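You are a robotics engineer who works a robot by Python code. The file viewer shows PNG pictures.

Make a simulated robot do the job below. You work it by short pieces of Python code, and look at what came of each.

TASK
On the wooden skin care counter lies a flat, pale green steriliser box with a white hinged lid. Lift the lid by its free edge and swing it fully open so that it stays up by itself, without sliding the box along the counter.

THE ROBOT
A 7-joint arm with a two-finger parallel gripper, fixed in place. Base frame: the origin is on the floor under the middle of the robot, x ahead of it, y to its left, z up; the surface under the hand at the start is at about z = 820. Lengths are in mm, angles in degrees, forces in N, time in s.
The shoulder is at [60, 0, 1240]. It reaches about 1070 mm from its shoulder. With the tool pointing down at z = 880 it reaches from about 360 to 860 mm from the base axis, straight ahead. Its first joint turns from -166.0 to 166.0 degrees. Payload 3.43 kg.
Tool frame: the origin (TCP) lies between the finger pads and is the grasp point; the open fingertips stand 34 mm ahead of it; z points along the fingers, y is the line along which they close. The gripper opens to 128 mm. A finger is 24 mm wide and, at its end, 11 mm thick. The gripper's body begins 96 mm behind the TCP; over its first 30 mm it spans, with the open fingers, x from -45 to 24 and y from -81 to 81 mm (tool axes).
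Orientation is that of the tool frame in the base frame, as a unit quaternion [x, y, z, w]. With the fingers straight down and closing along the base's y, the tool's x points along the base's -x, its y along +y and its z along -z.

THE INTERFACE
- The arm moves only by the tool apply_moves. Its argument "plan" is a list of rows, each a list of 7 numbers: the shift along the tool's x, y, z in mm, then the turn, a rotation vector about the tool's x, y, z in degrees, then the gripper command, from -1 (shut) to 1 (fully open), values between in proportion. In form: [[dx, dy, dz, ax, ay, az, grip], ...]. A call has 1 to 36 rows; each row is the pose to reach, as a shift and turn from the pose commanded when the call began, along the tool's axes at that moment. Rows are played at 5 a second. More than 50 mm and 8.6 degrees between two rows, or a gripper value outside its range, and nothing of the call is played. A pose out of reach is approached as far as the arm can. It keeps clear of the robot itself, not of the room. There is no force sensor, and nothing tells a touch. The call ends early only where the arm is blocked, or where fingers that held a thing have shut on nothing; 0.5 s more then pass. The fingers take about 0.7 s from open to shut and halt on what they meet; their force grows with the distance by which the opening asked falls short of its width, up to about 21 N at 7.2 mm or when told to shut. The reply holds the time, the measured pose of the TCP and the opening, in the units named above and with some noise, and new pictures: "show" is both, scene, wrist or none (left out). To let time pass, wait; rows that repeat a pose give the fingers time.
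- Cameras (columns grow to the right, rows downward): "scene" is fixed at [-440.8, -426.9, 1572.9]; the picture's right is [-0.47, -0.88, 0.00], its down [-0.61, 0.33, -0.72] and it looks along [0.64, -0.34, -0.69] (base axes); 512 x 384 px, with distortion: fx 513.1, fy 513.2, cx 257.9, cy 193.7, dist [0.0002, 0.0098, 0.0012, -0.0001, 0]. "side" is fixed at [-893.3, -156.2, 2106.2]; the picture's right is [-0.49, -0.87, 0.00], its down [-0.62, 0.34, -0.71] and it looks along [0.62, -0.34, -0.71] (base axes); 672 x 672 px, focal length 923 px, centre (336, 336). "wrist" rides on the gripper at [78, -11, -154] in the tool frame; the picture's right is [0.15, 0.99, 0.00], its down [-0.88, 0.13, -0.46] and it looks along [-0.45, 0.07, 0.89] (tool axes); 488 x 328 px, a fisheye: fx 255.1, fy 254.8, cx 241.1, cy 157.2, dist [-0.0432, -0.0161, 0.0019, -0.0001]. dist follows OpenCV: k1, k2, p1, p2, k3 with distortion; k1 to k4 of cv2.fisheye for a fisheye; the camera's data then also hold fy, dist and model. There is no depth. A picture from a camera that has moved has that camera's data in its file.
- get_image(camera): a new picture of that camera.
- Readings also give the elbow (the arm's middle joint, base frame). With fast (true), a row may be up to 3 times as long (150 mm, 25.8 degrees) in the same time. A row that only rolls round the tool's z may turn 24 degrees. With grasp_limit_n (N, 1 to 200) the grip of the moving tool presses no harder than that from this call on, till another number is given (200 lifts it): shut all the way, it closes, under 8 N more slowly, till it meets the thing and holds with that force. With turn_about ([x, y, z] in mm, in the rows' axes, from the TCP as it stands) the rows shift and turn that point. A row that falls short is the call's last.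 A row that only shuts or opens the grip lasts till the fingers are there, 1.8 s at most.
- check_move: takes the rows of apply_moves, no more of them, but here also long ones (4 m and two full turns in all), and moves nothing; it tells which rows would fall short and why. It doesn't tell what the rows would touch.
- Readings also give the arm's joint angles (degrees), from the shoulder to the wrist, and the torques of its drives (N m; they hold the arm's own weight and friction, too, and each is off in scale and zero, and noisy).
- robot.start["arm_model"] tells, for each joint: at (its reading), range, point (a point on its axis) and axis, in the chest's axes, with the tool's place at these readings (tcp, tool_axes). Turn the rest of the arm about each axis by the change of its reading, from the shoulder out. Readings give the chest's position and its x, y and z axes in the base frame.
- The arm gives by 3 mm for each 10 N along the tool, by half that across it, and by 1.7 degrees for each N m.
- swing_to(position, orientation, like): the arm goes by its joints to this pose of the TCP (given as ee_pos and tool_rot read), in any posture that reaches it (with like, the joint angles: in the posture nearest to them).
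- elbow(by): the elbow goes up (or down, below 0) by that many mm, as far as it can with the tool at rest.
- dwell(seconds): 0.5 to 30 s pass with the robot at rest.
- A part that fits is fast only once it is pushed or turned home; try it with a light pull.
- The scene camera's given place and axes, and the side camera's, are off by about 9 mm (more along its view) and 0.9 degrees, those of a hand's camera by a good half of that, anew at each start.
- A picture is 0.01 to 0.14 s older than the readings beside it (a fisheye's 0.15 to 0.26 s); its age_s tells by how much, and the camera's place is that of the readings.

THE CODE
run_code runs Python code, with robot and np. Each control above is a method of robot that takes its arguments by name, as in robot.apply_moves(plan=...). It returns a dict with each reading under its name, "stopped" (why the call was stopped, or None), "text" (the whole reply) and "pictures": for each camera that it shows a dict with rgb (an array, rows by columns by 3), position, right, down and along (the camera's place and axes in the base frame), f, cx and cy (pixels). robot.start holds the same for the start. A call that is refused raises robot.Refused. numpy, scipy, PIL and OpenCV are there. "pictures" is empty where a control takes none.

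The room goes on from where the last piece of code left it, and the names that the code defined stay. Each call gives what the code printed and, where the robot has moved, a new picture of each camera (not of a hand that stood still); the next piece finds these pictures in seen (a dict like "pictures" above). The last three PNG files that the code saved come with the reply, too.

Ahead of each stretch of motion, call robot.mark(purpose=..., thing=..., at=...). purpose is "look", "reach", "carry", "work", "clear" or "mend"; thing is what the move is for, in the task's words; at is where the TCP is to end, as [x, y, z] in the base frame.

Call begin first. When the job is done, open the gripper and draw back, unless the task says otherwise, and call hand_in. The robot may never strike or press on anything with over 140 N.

Request:
begin()

```text
The code runs in /workdir/runs/start0.
time: 0.0
ee_pos: [77.4, -637.9, 1168.4]
tool_rot: [0.0, 1.0, -0.001, 0.0]
finger_gap: 127.8
joint angles: [47.4, 111.5, 91.3, 84.2, 68.5, 90.9, 48.4]
joint torques: [-0.35, 28.49, -11.03, -3.2, 0.19, -0.09, -0.07]
elbow: [303.2, -322.8, 1400.6]
chest position: [59.3, 0.5, 1240.1]
chest axes: [[1.0, 0.0, 0.0001], [0.0, 1.0, 0.0001], [-0.0001, -0.0001, 1.0]]
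at 0 s; pictures: scene, wrist, side
```

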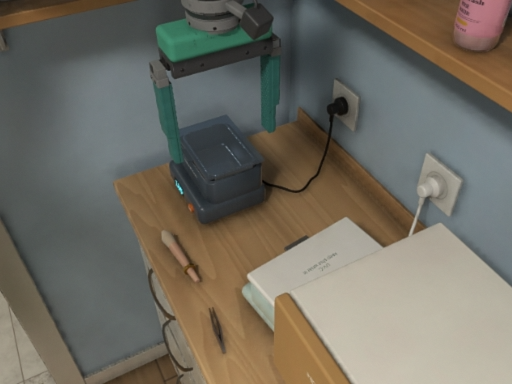

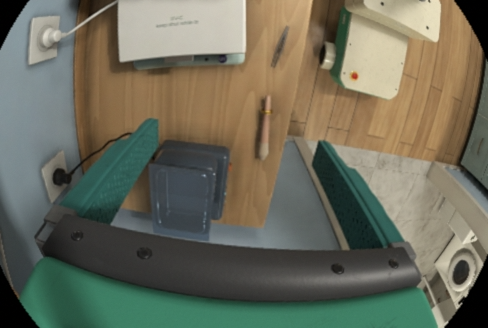

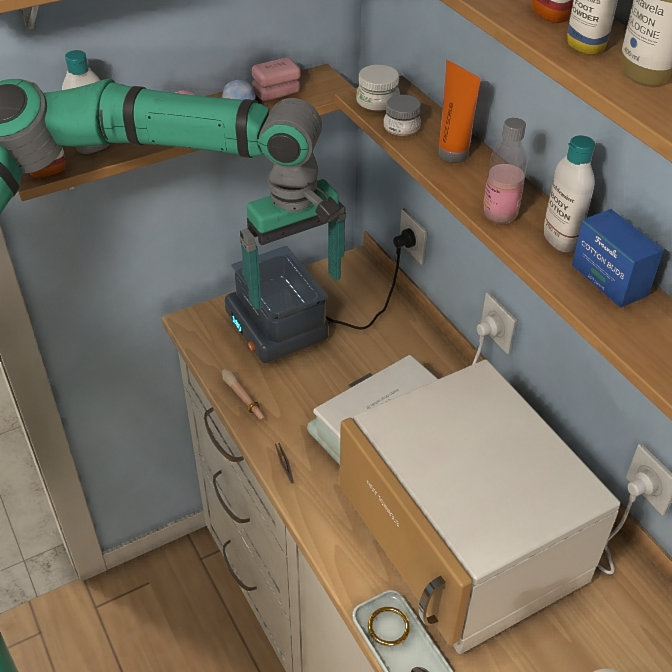

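```python
import cv2
from PIL import Image
print(robot.start.keys())
print(robot.start['arm_model'])
P=robot.start['pictures']
for k,v in P.items():
    print(k,{a:b for a,b in v.items() if a!='rgb'})
def crop(img,x0,y0,x1,y1,s,name):
    im=Image.fromarray(img[y0:y1,x0:x1]).resize(((x1-x0)*s,(y1-y0)*s),Image.BICUBIC)
    im.save(name)
crop(P['scene']['rgb'],220,190,420,350,5,'a.png')
crop(P['side']['rgb'],290,330,460,480,6,'b.png')
crop(P['wrist']['rgb'],90,0,300,120,5,'c.png')
```

```text
dict_keys(['stopped', 'text', 'time', 'ee_pos', 'tool_rot', 'finger_gap', 'joint angles', 'joint torques', 'elbow', 'chest position', 'chest axes', 'pictures', 'arm_model'])
{'at': [47.44, 111.54, 91.28, 84.18, 68.46, 90.92, 48.37], 'range': [[-164.0, 164.0], [-84.0, 124.0], [-147.0, 147.0], [2.0, 147.0], [-164.0, 164.0], [-115.0, 115.0], [-172.0, 172.0]], 'point': [[0.1, 0.2, 100.2], [0.1, 0.1, 0.2], [82.2, -89.2, 48.0], [243.9, -325.3, 158.9], [190.5, -442.4, 175.9], [16.7, -638.4, 180.3], [16.6, -638.5, 110.3]], 'axis': [[-0.0001, -0.0001, -1.0], [-0.7366, -0.6764, 0.0002], [0.6291, -0.6851, 0.3672], [0.2646, -0.2554, -0.9299], [-0.6633, -0.7482, 0.0168], [0.7483, -0.6634, 0.0002], [-0.0003, -0.0007, -1.0]], 'slides': [False, False, False, False, False, False, False], 'tcp': [16.6, -638.6, -70.7], 'tool_axes': [[-1.0, -0.0013, 0.0003], [-0.0013, 1.0, -0.0007], [-0.0003, -0.0007, -1.0]]}
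scene {'position': array([-440.8, -426.9, 1572.9]), 'right': array([-0.4699, -0.8827,  0.    ]), 'down': array([-0.6111,  0.3253, -0.7216]), 'along': array([ 0.637 , -0.3391, -0.6923]), 'f': 513.1, 'cx': 257.9, 'cy': 193.7, 'fy': 513.2, 'dist': array([ 0.0002,  0.0098,  0.0012, -0.0001,  0.    ]), 'model': 'radial', 'age_s': 0.05}
wrist {'position': array([-4.0000e-01, -6.5040e+02,  1.3214e+03]), 'right': array([-0.1477,  0.989 ,  0.0013]), 'down': array([0.8803, 0.1309, 0.456 ]), 'along': array([ 0.4509,  0.0684, -0.89  ]), 'f': 255.1, 'cx': 241.1, 'cy': 157.2, 'fy': 254.8, 'dist': array([-0.0432, -0.0161,  0.0019, -0.0001]), 'model': 'fisheye', 'age_s': 0.234}
side {'position': array([-893.3, -156.2, 2106.2]), 'right': array([-0.4852, -0.8744,  0.    ]), 'down': array([-0.6189,  0.3435, -0.7064]), 'along': array([ 0.6176, -0.3427, -0.7078]), 'f': 923.2, 'cx': 336.0, 'cy': 336.0, 'age_s': 0.103}
at 0 s; pictures: a.png, b.png, c.png
```

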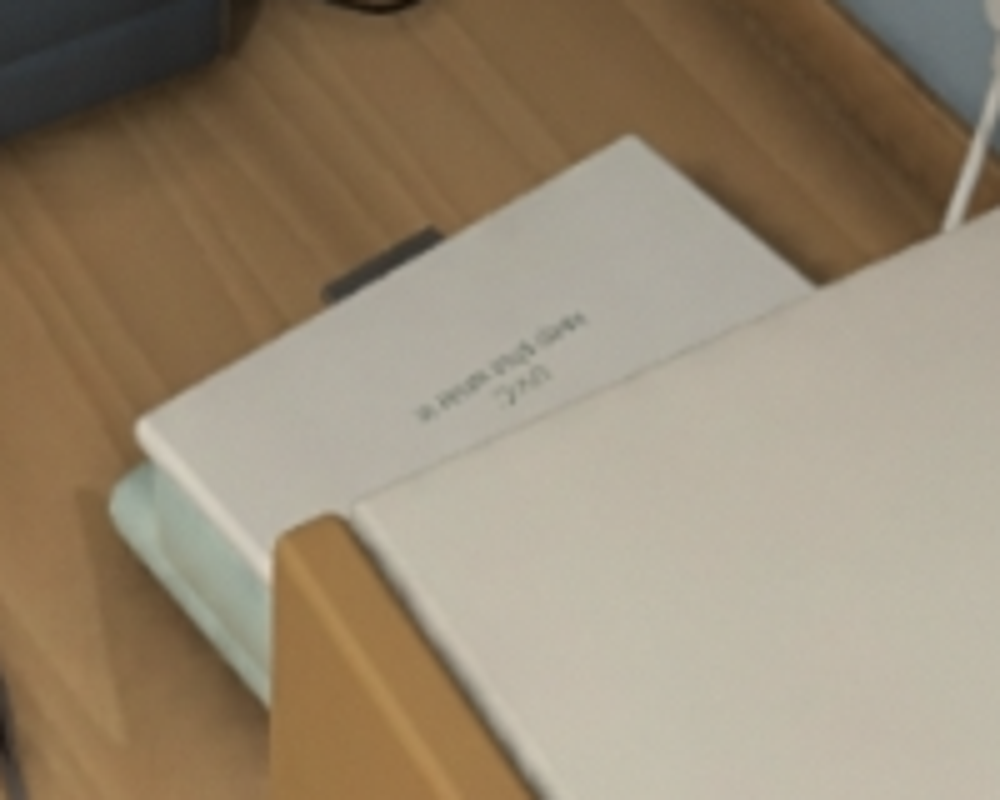

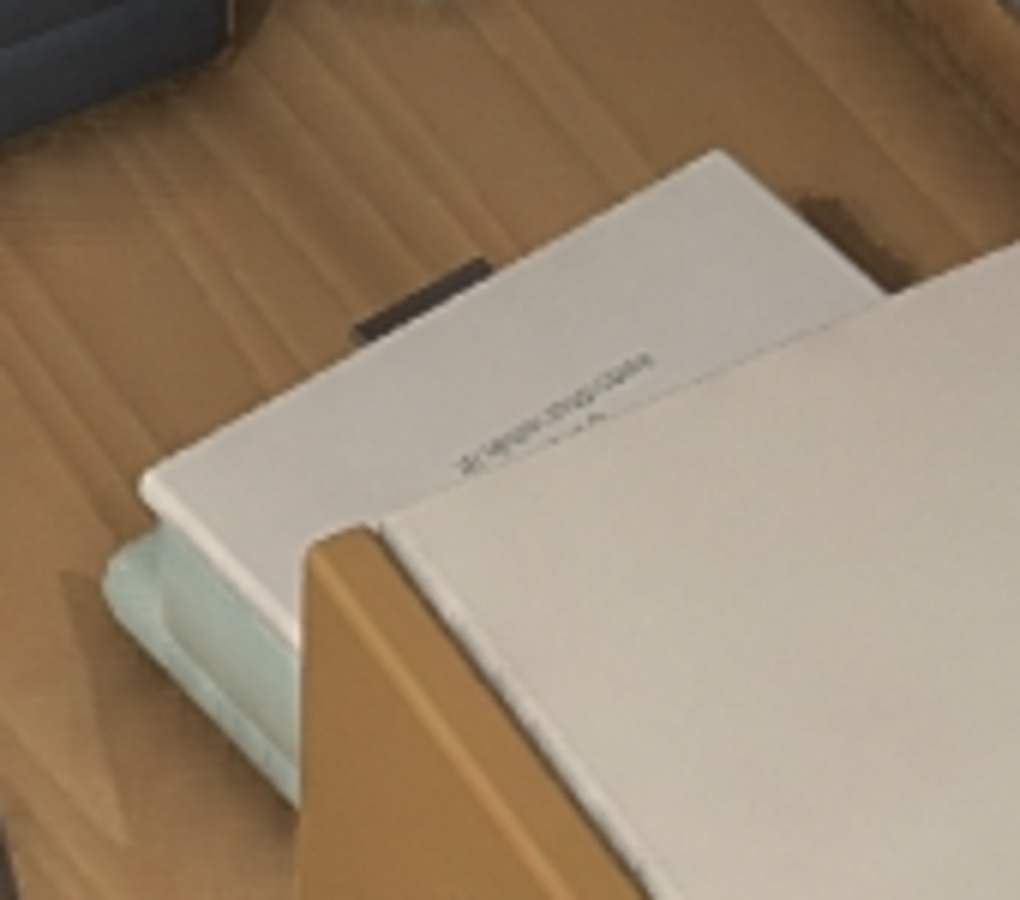

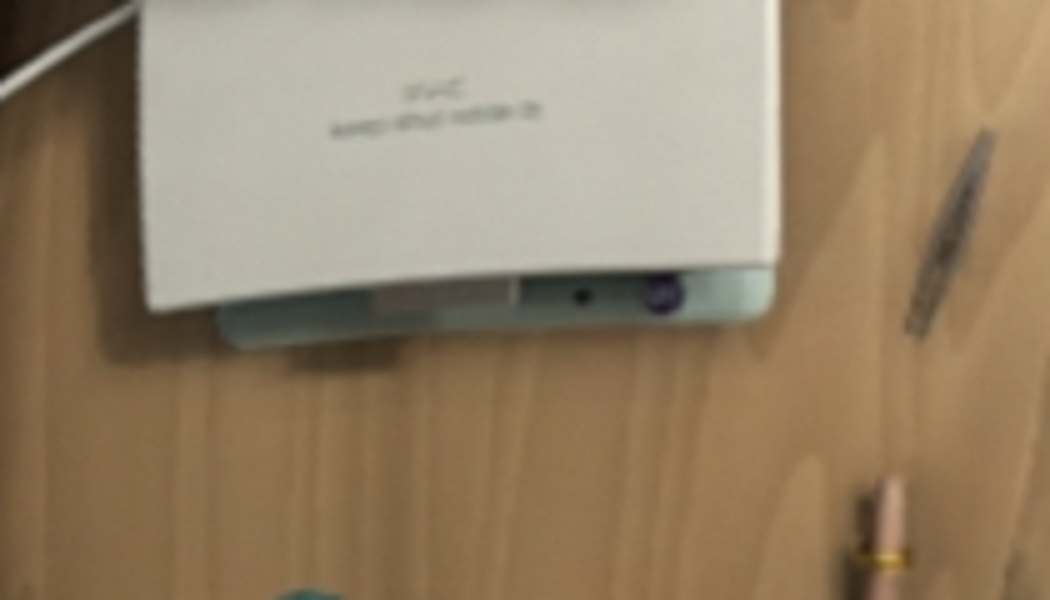

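```python
from scipy.spatial.transform import Rotation as Rot
def ray(c,u,v):
    K=np.array([[c['f'],0,c['cx']],[0,c.get('fy',c['f']),c['cy']],[0,0,1.]])
    p=np.array([[[u,v]]],float)
    m=c.get('model')
    if m=='fisheye': n=cv2.fisheye.undistortPoints(p,K,np.array(c['dist'],float))[0,0]
    elif m=='radial': n=cv2.undistortPoints(p,K,np.array(c['dist'],float))[0,0]
    else: n=np.array([(u-c['cx'])/c['f'],(v-c['cy'])/c['f']])
    d=n[0]*np.array(c['right'])+n[1]*np.array(c['down'])+np.array(c['along'])
    return np.array(c['position'],float),d/np.linalg.norm(d)
def proj(c,X):
    X=np.atleast_2d(np.array(X,float))-np.array(c['position'])
    Q=np.stack([X@c['right'],X@c['down'],X@c['along']],1)
    K=np.array([[c['f'],0,c['cx']],[0,c.get('fy',c['f']),c['cy']],[0,0,1.]])
    m=c.get('model')
    if m=='fisheye': return cv2.fisheye.projectPoints(Q[None],np.zeros(3),np.zeros(3),K,np.array(c['dist'],float))[0][0]
    return cv2.projectPoints(Q,np.zeros(3),np.zeros(3),K,np.array(c['dist'],float) if m=='radial' else np.zeros(5))[0][:,0]
def atz(c,u,v,z):
    o,d=ray(c,u,v); return o+d*(z-o[2])/d[2]
def tri(obs):
    A=np.zeros((3,3));b=np.zeros(3);R=[]
    for c,u,v in obs:
        o,d=ray(c,u,v);M=np.eye(3)-np.outer(d,d);A+=M;b+=M@o;R.append((o,M))
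    X=np.linalg.solve(A,b)
    return X.round(1),[round(float(np.linalg.norm(M@(X-o))),1) for o,M in R]
S,D,W=P['scene'],P['side'],P['wrist']
def s(u,v):return (S,220+(u+.5)/5-.5,190+(v+.5)/5-.5)
def d(u,v):return (D,290+(u+.5)/6-.5,330+(v+.5)/6-.5)
def w(u,v):return (W,90+(u+.5)/5-.5,(v+.5)/5-.5)
print('lid corner near',tri([s(137,420),d(140,475),w(779,264)]))
print('lid corner far',tri([s(632,132),d(720,147),w(150,311)]))
print('tab near',tri([s(323,288),d(353,328),w(518,305)]))
print('tab far',tri([s(432,226),d(482,257),w(374,312)]))
print('base near',tri([s(110,490),d(102,565),w(772,318)]))
print('tweezer tip',tri([(S,224,353),(D,292.5,482),w(988,130)]))
print('tweezer end',tri([(S,211.5,308),(D,278,444),w(915,337)]))
print('brush end',tri([(S,198,281),(D,262,419),w(892,476)]))
print('brush tip',tri([(S,163,231),(D,224,370),(W,262,160)]))
print('counter corner',tri([(S,114,181),(D,163,318),(W,264,229)]))
print('warmer corner',tri([(S,441,223),(D,486,360)]),tri([s(352,508),d(380,522)]))
crop(P['wrist']['rgb'],0,0,488,328,3,'c.png')
crop(P['side']['rgb'],0,0,672,672,2,'b.png')
crop(P['scene']['rgb'],0,0,512,384,3,'a.png')
```

```text
lid corner near (array([  24.6, -638.2,  896.6]), [15.1, 16.4, 1.7])
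lid corner far (array([  54. , -853.7,  901.3]), [14.7, 18.3, 4.9])
tab near (array([  48.5, -722.3,  891.9]), [15.1, 16.8, 1.7])
tab far (array([  54.4, -770.7,  893.1]), [14.3, 17.7, 3.6])
base near (array([  49.3, -637.3,  829.5]), [16.6, 16.4, 0.8])
tweezer tip (array([ -40. , -562.8,  810.2]), [14.1, 16.4, 3.0])
tweezer end (array([  50.6, -579. ,  805.5]), [16.2, 15.7, 1.5])
brush end (array([ 109.8, -578.4,  812.6]), [17.2, 17.4, 2.2])
brush tip (array([ 260. , -566.2,  808.1]), [17.3, 14.1, 3.4])
counter corner (array([ 470.7, -521.3,  795.9]), [21.6, 14.3, 10.6])
warmer corner (array([-193.5, -792. , 1144.2]), [6.6, 6.6]) (array([-122.8, -627.3, 1037.3]), [13.7, 13.7])
at 0 s; pictures: c.png, b.png, a.png
```

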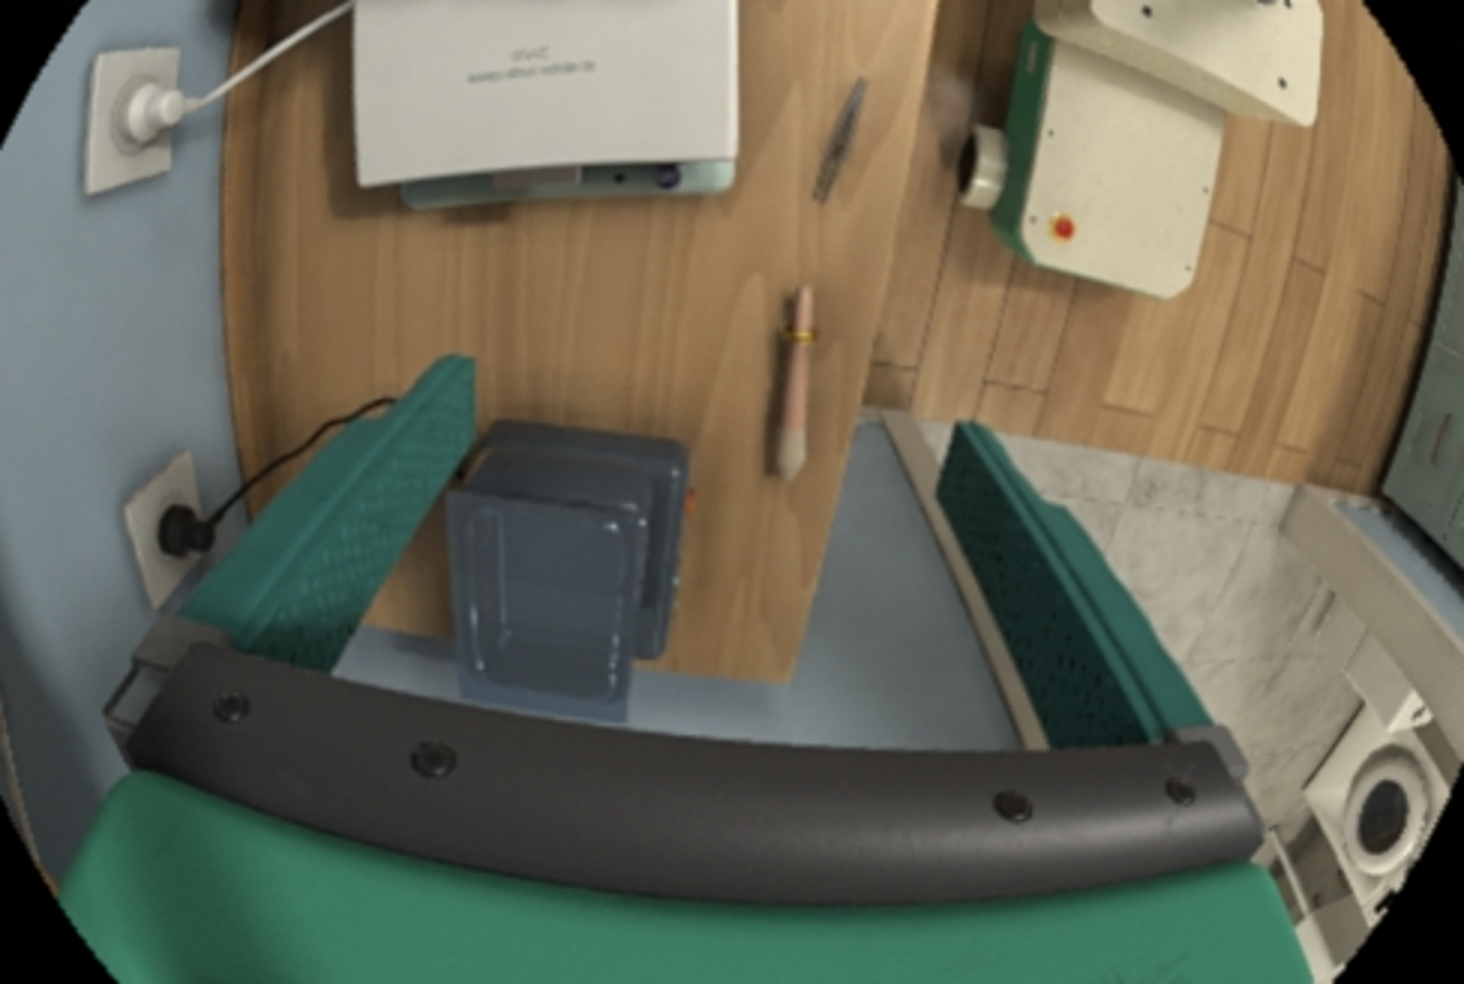

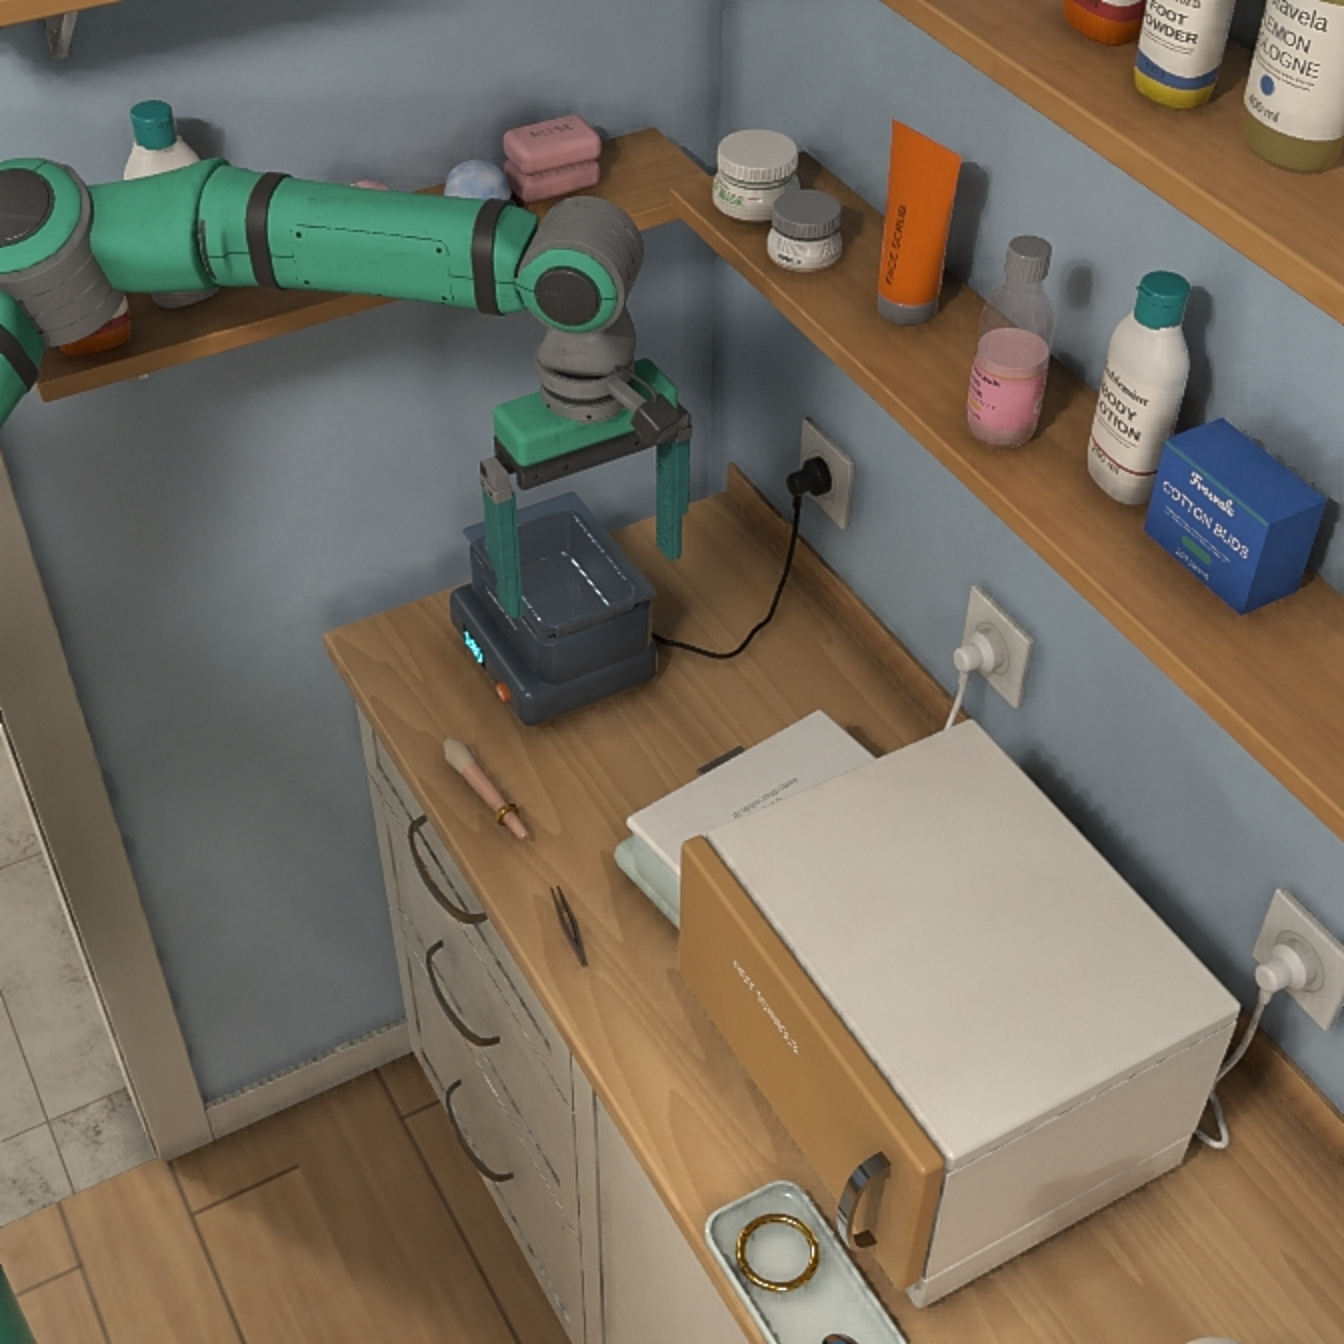

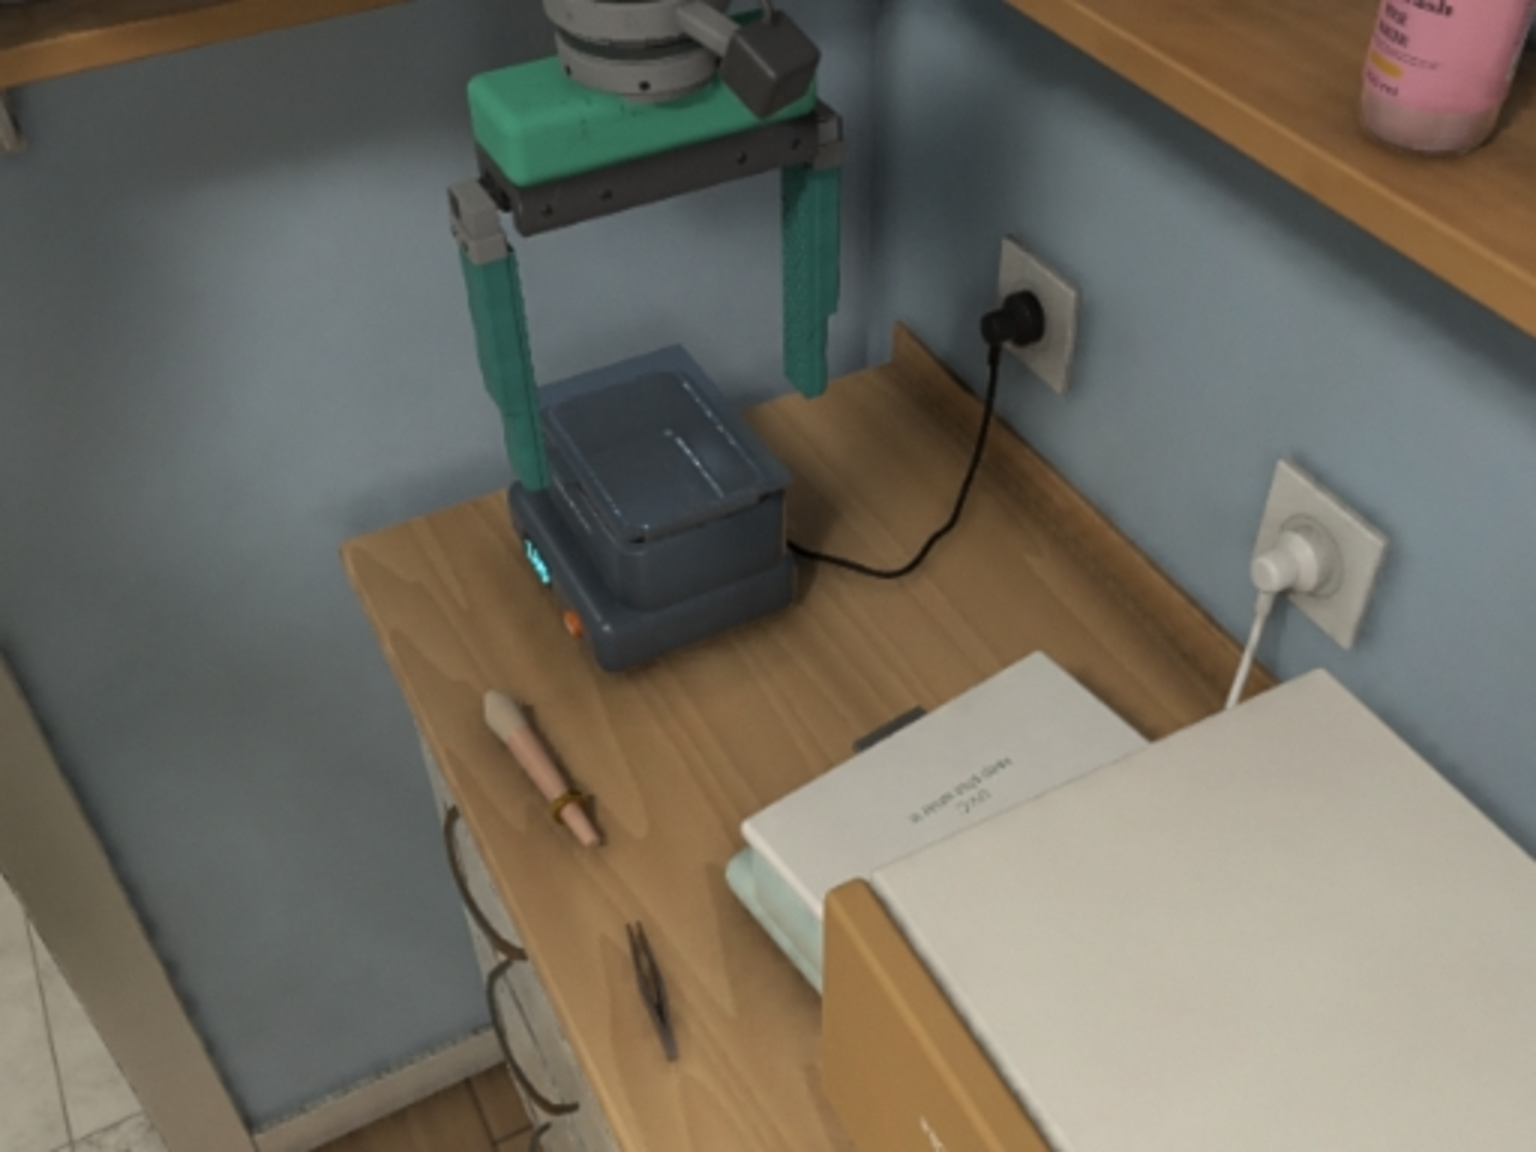

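```python
def avg(cam,n=6):
    ims=[];pos=[];ax=[]
    for i in range(n):
        r=robot.get_image(camera=cam); c=r['pictures'][cam]
        ims.append(c['rgb'].astype(float));pos.append(c['position']);ax.append(np.stack([c['right'],c['down'],c['along']],1))
    c=dict(c);c['rgb']=np.clip(np.mean(ims,0),0,255).astype(np.uint8);c['position']=np.mean(pos,0)
    M=Rot.from_matrix(np.array(ax)).mean().as_matrix();c['right'],c['down'],c['along']=M.T
    return c,r
S,r=avg('scene');D,r=avg('side');W,r=avg('wrist')
print(r['text']); print(W['position'])
def gcrop(img,x0,y0,x1,y1,s,step=10):
    im=cv2.resize(img[y0:y1,x0:x1],None,fx=s,fy=s,interpolation=cv2.INTER_CUBIC)
    for x in range((x0//step+1)*step,x1,step):
        X=int((x-x0+.5)*s);cv2.line(im,(X,0),(X,8),(255,255,0),1);cv2.putText(im,str(x),(X-12,20),0,.35,(255,255,0),1)
    for y in range((y0//step+1)*step,y1,step):
        Y=int((y-y0+.5)*s);cv2.line(im,(0,Y),(8,Y),(255,255,0),1);cv2.putText(im,str(y),(10,Y+4),0,.35,(255,255,0),1)
    for x in range((x0//step+1)*step,x1,step):
        for y in range((y0//step+1)*step,y1,step):
            cv2.circle(im,(int((x-x0+.5)*s),int((y-y0+.5)*s)),1,(255,255,0),-1)
    return im
def sv(im,n):Image.fromarray(im).save(n)
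sv(gcrop(S['rgb'],140,0,300,180,7),'a.png')
sv(gcrop(D['rgb'],220,150,370,320,7),'b.png')
sv(gcrop(W['rgb'],100,0,350,180,5),'c.png')
```

```text
taken
[-4.0000e-01 -6.5040e+02  1.3214e+03]
at 0 s; pictures: a.png, b.png, c.png
```

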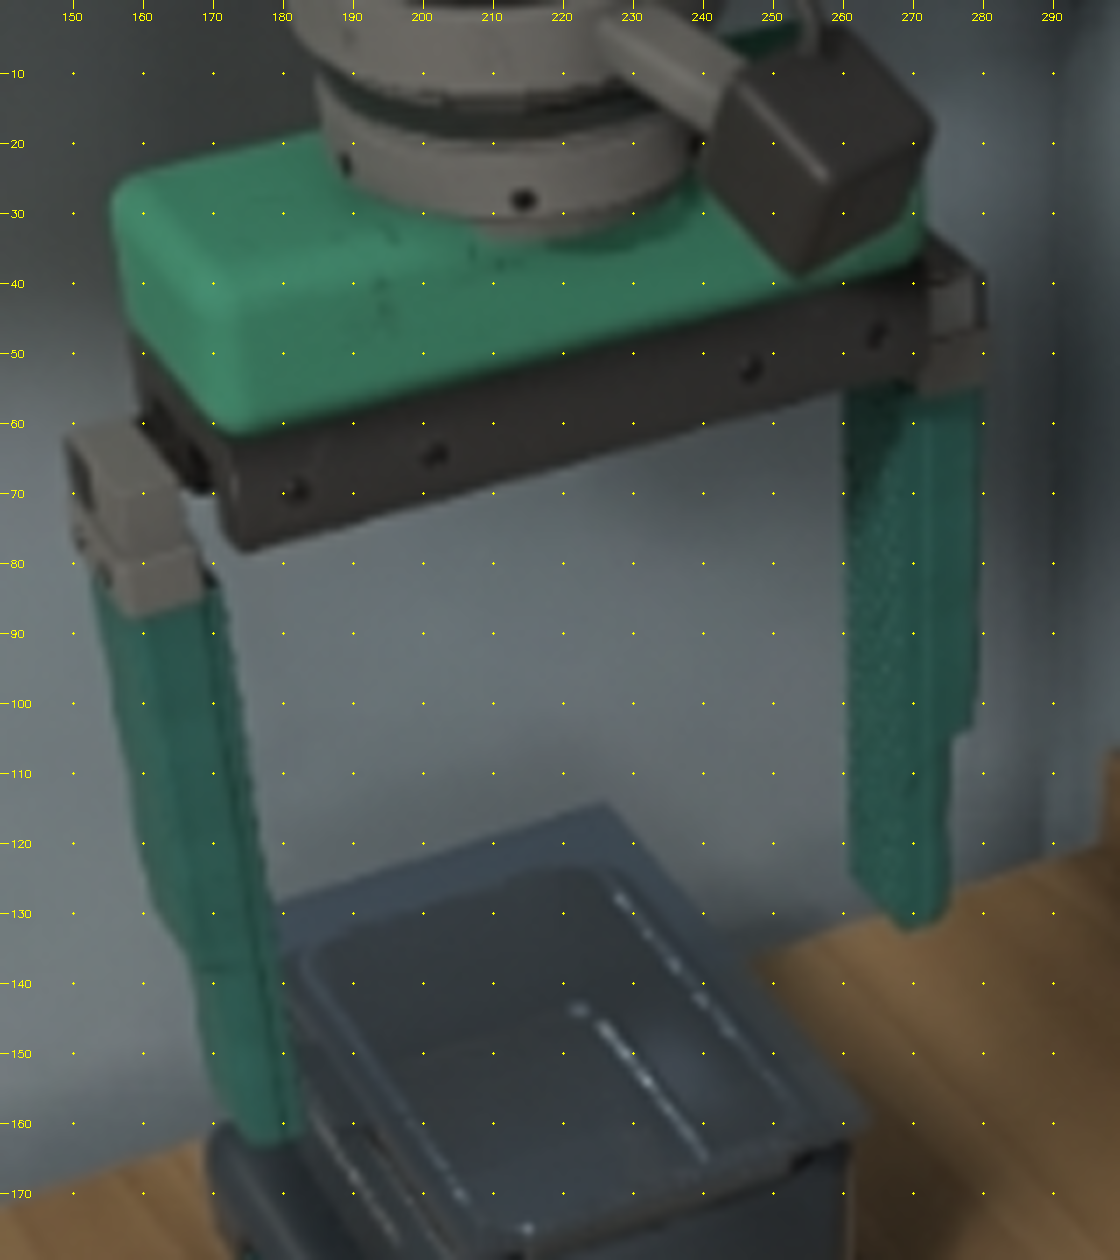

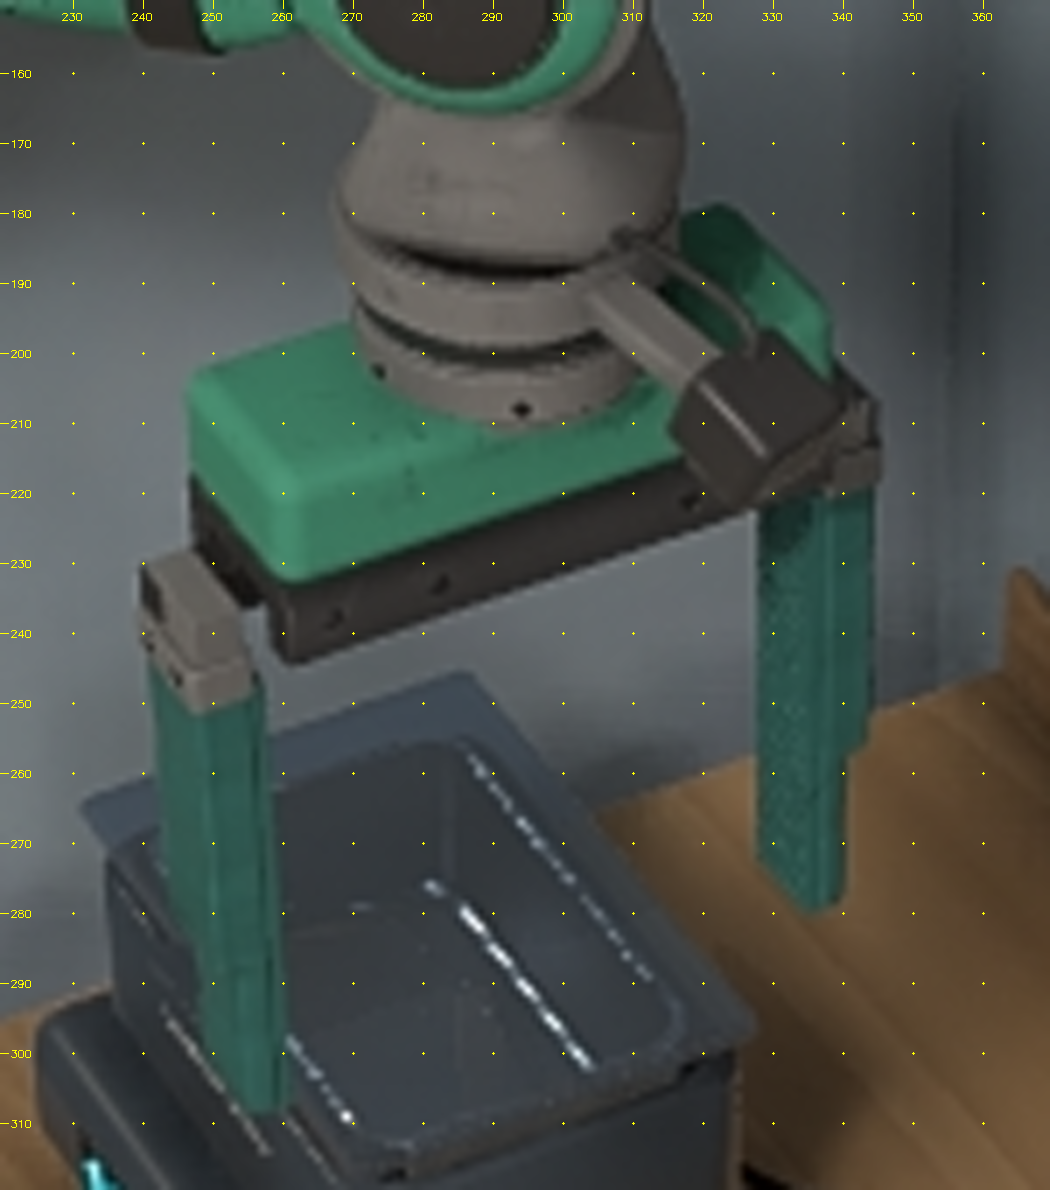

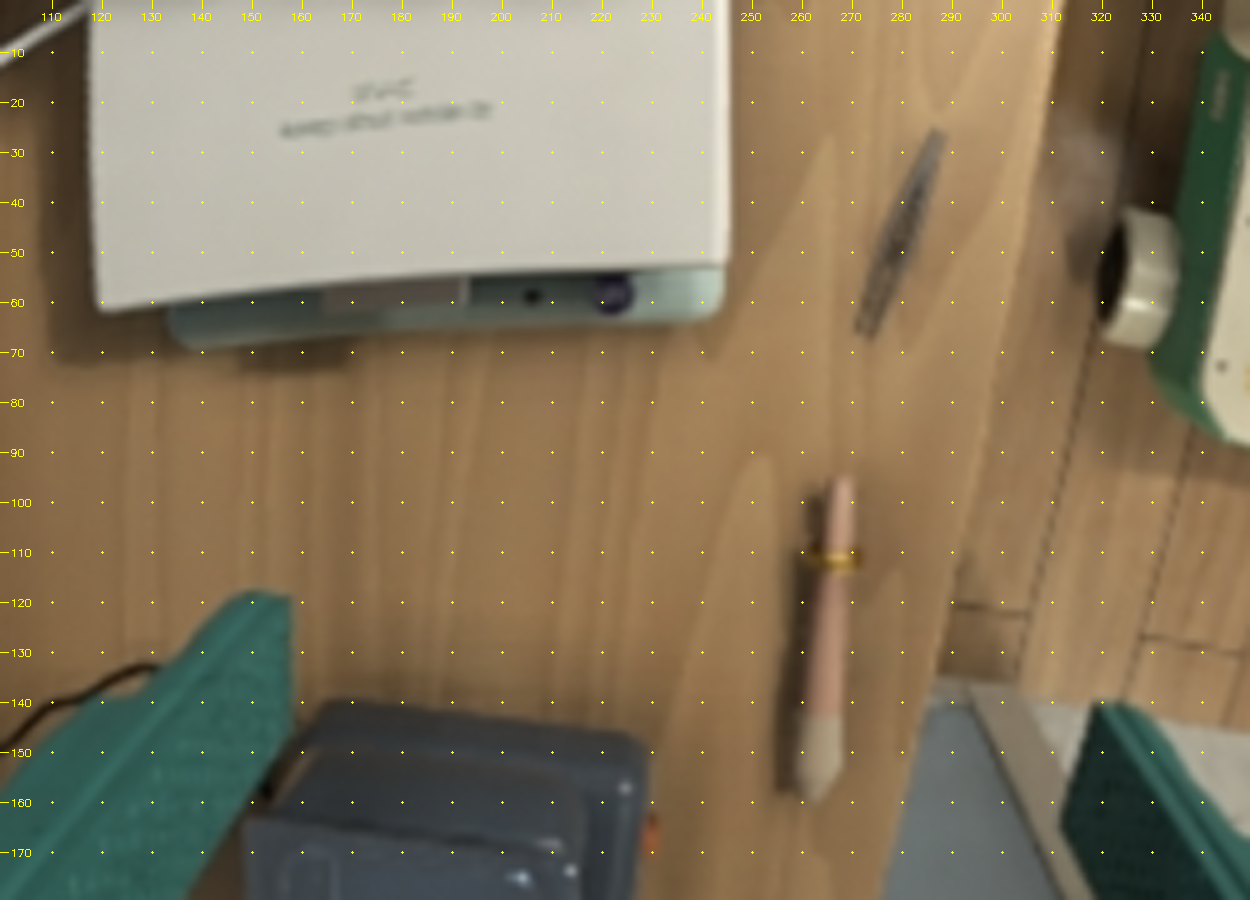

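```python
sv(gcrop(S['rgb'],100,160,380,370,5),'a.png')
sv(gcrop(D['rgb'],150,300,450,500,5),'b.png')
sv(gcrop(W['rgb'],10,0,420,300,4),'c.png')
T=np.array(robot.start['ee_pos'])
for nm,c in (('S',S),('D',D),('W',W)):
    print(nm,proj(c,[T+[-12,-64,-34],T+[12,-64,-34],T+[-12,64,-34],T+[12,64,-34],T+[-12,-75,-34],T+[-12,75,-34]]).round(1).tolist())
```

```text
S [[261.4, 135.0], [253.4, 125.9], [175.8, 162.8], [169.3, 152.6], [268.3, 132.7], [168.0, 165.4]]
D [[343.6, 276.6], [336.2, 268.0], [271.2, 303.3], [264.4, 294.1], [349.6, 274.4], [264.8, 305.7]]
W [[164.1, 114.2], [163.3, 141.6], [321.0, 136.1], [313.5, 161.6], [151.3, 112.8], [332.8, 138.2]]
at 0 s; pictures: a.png, b.png, c.png
```

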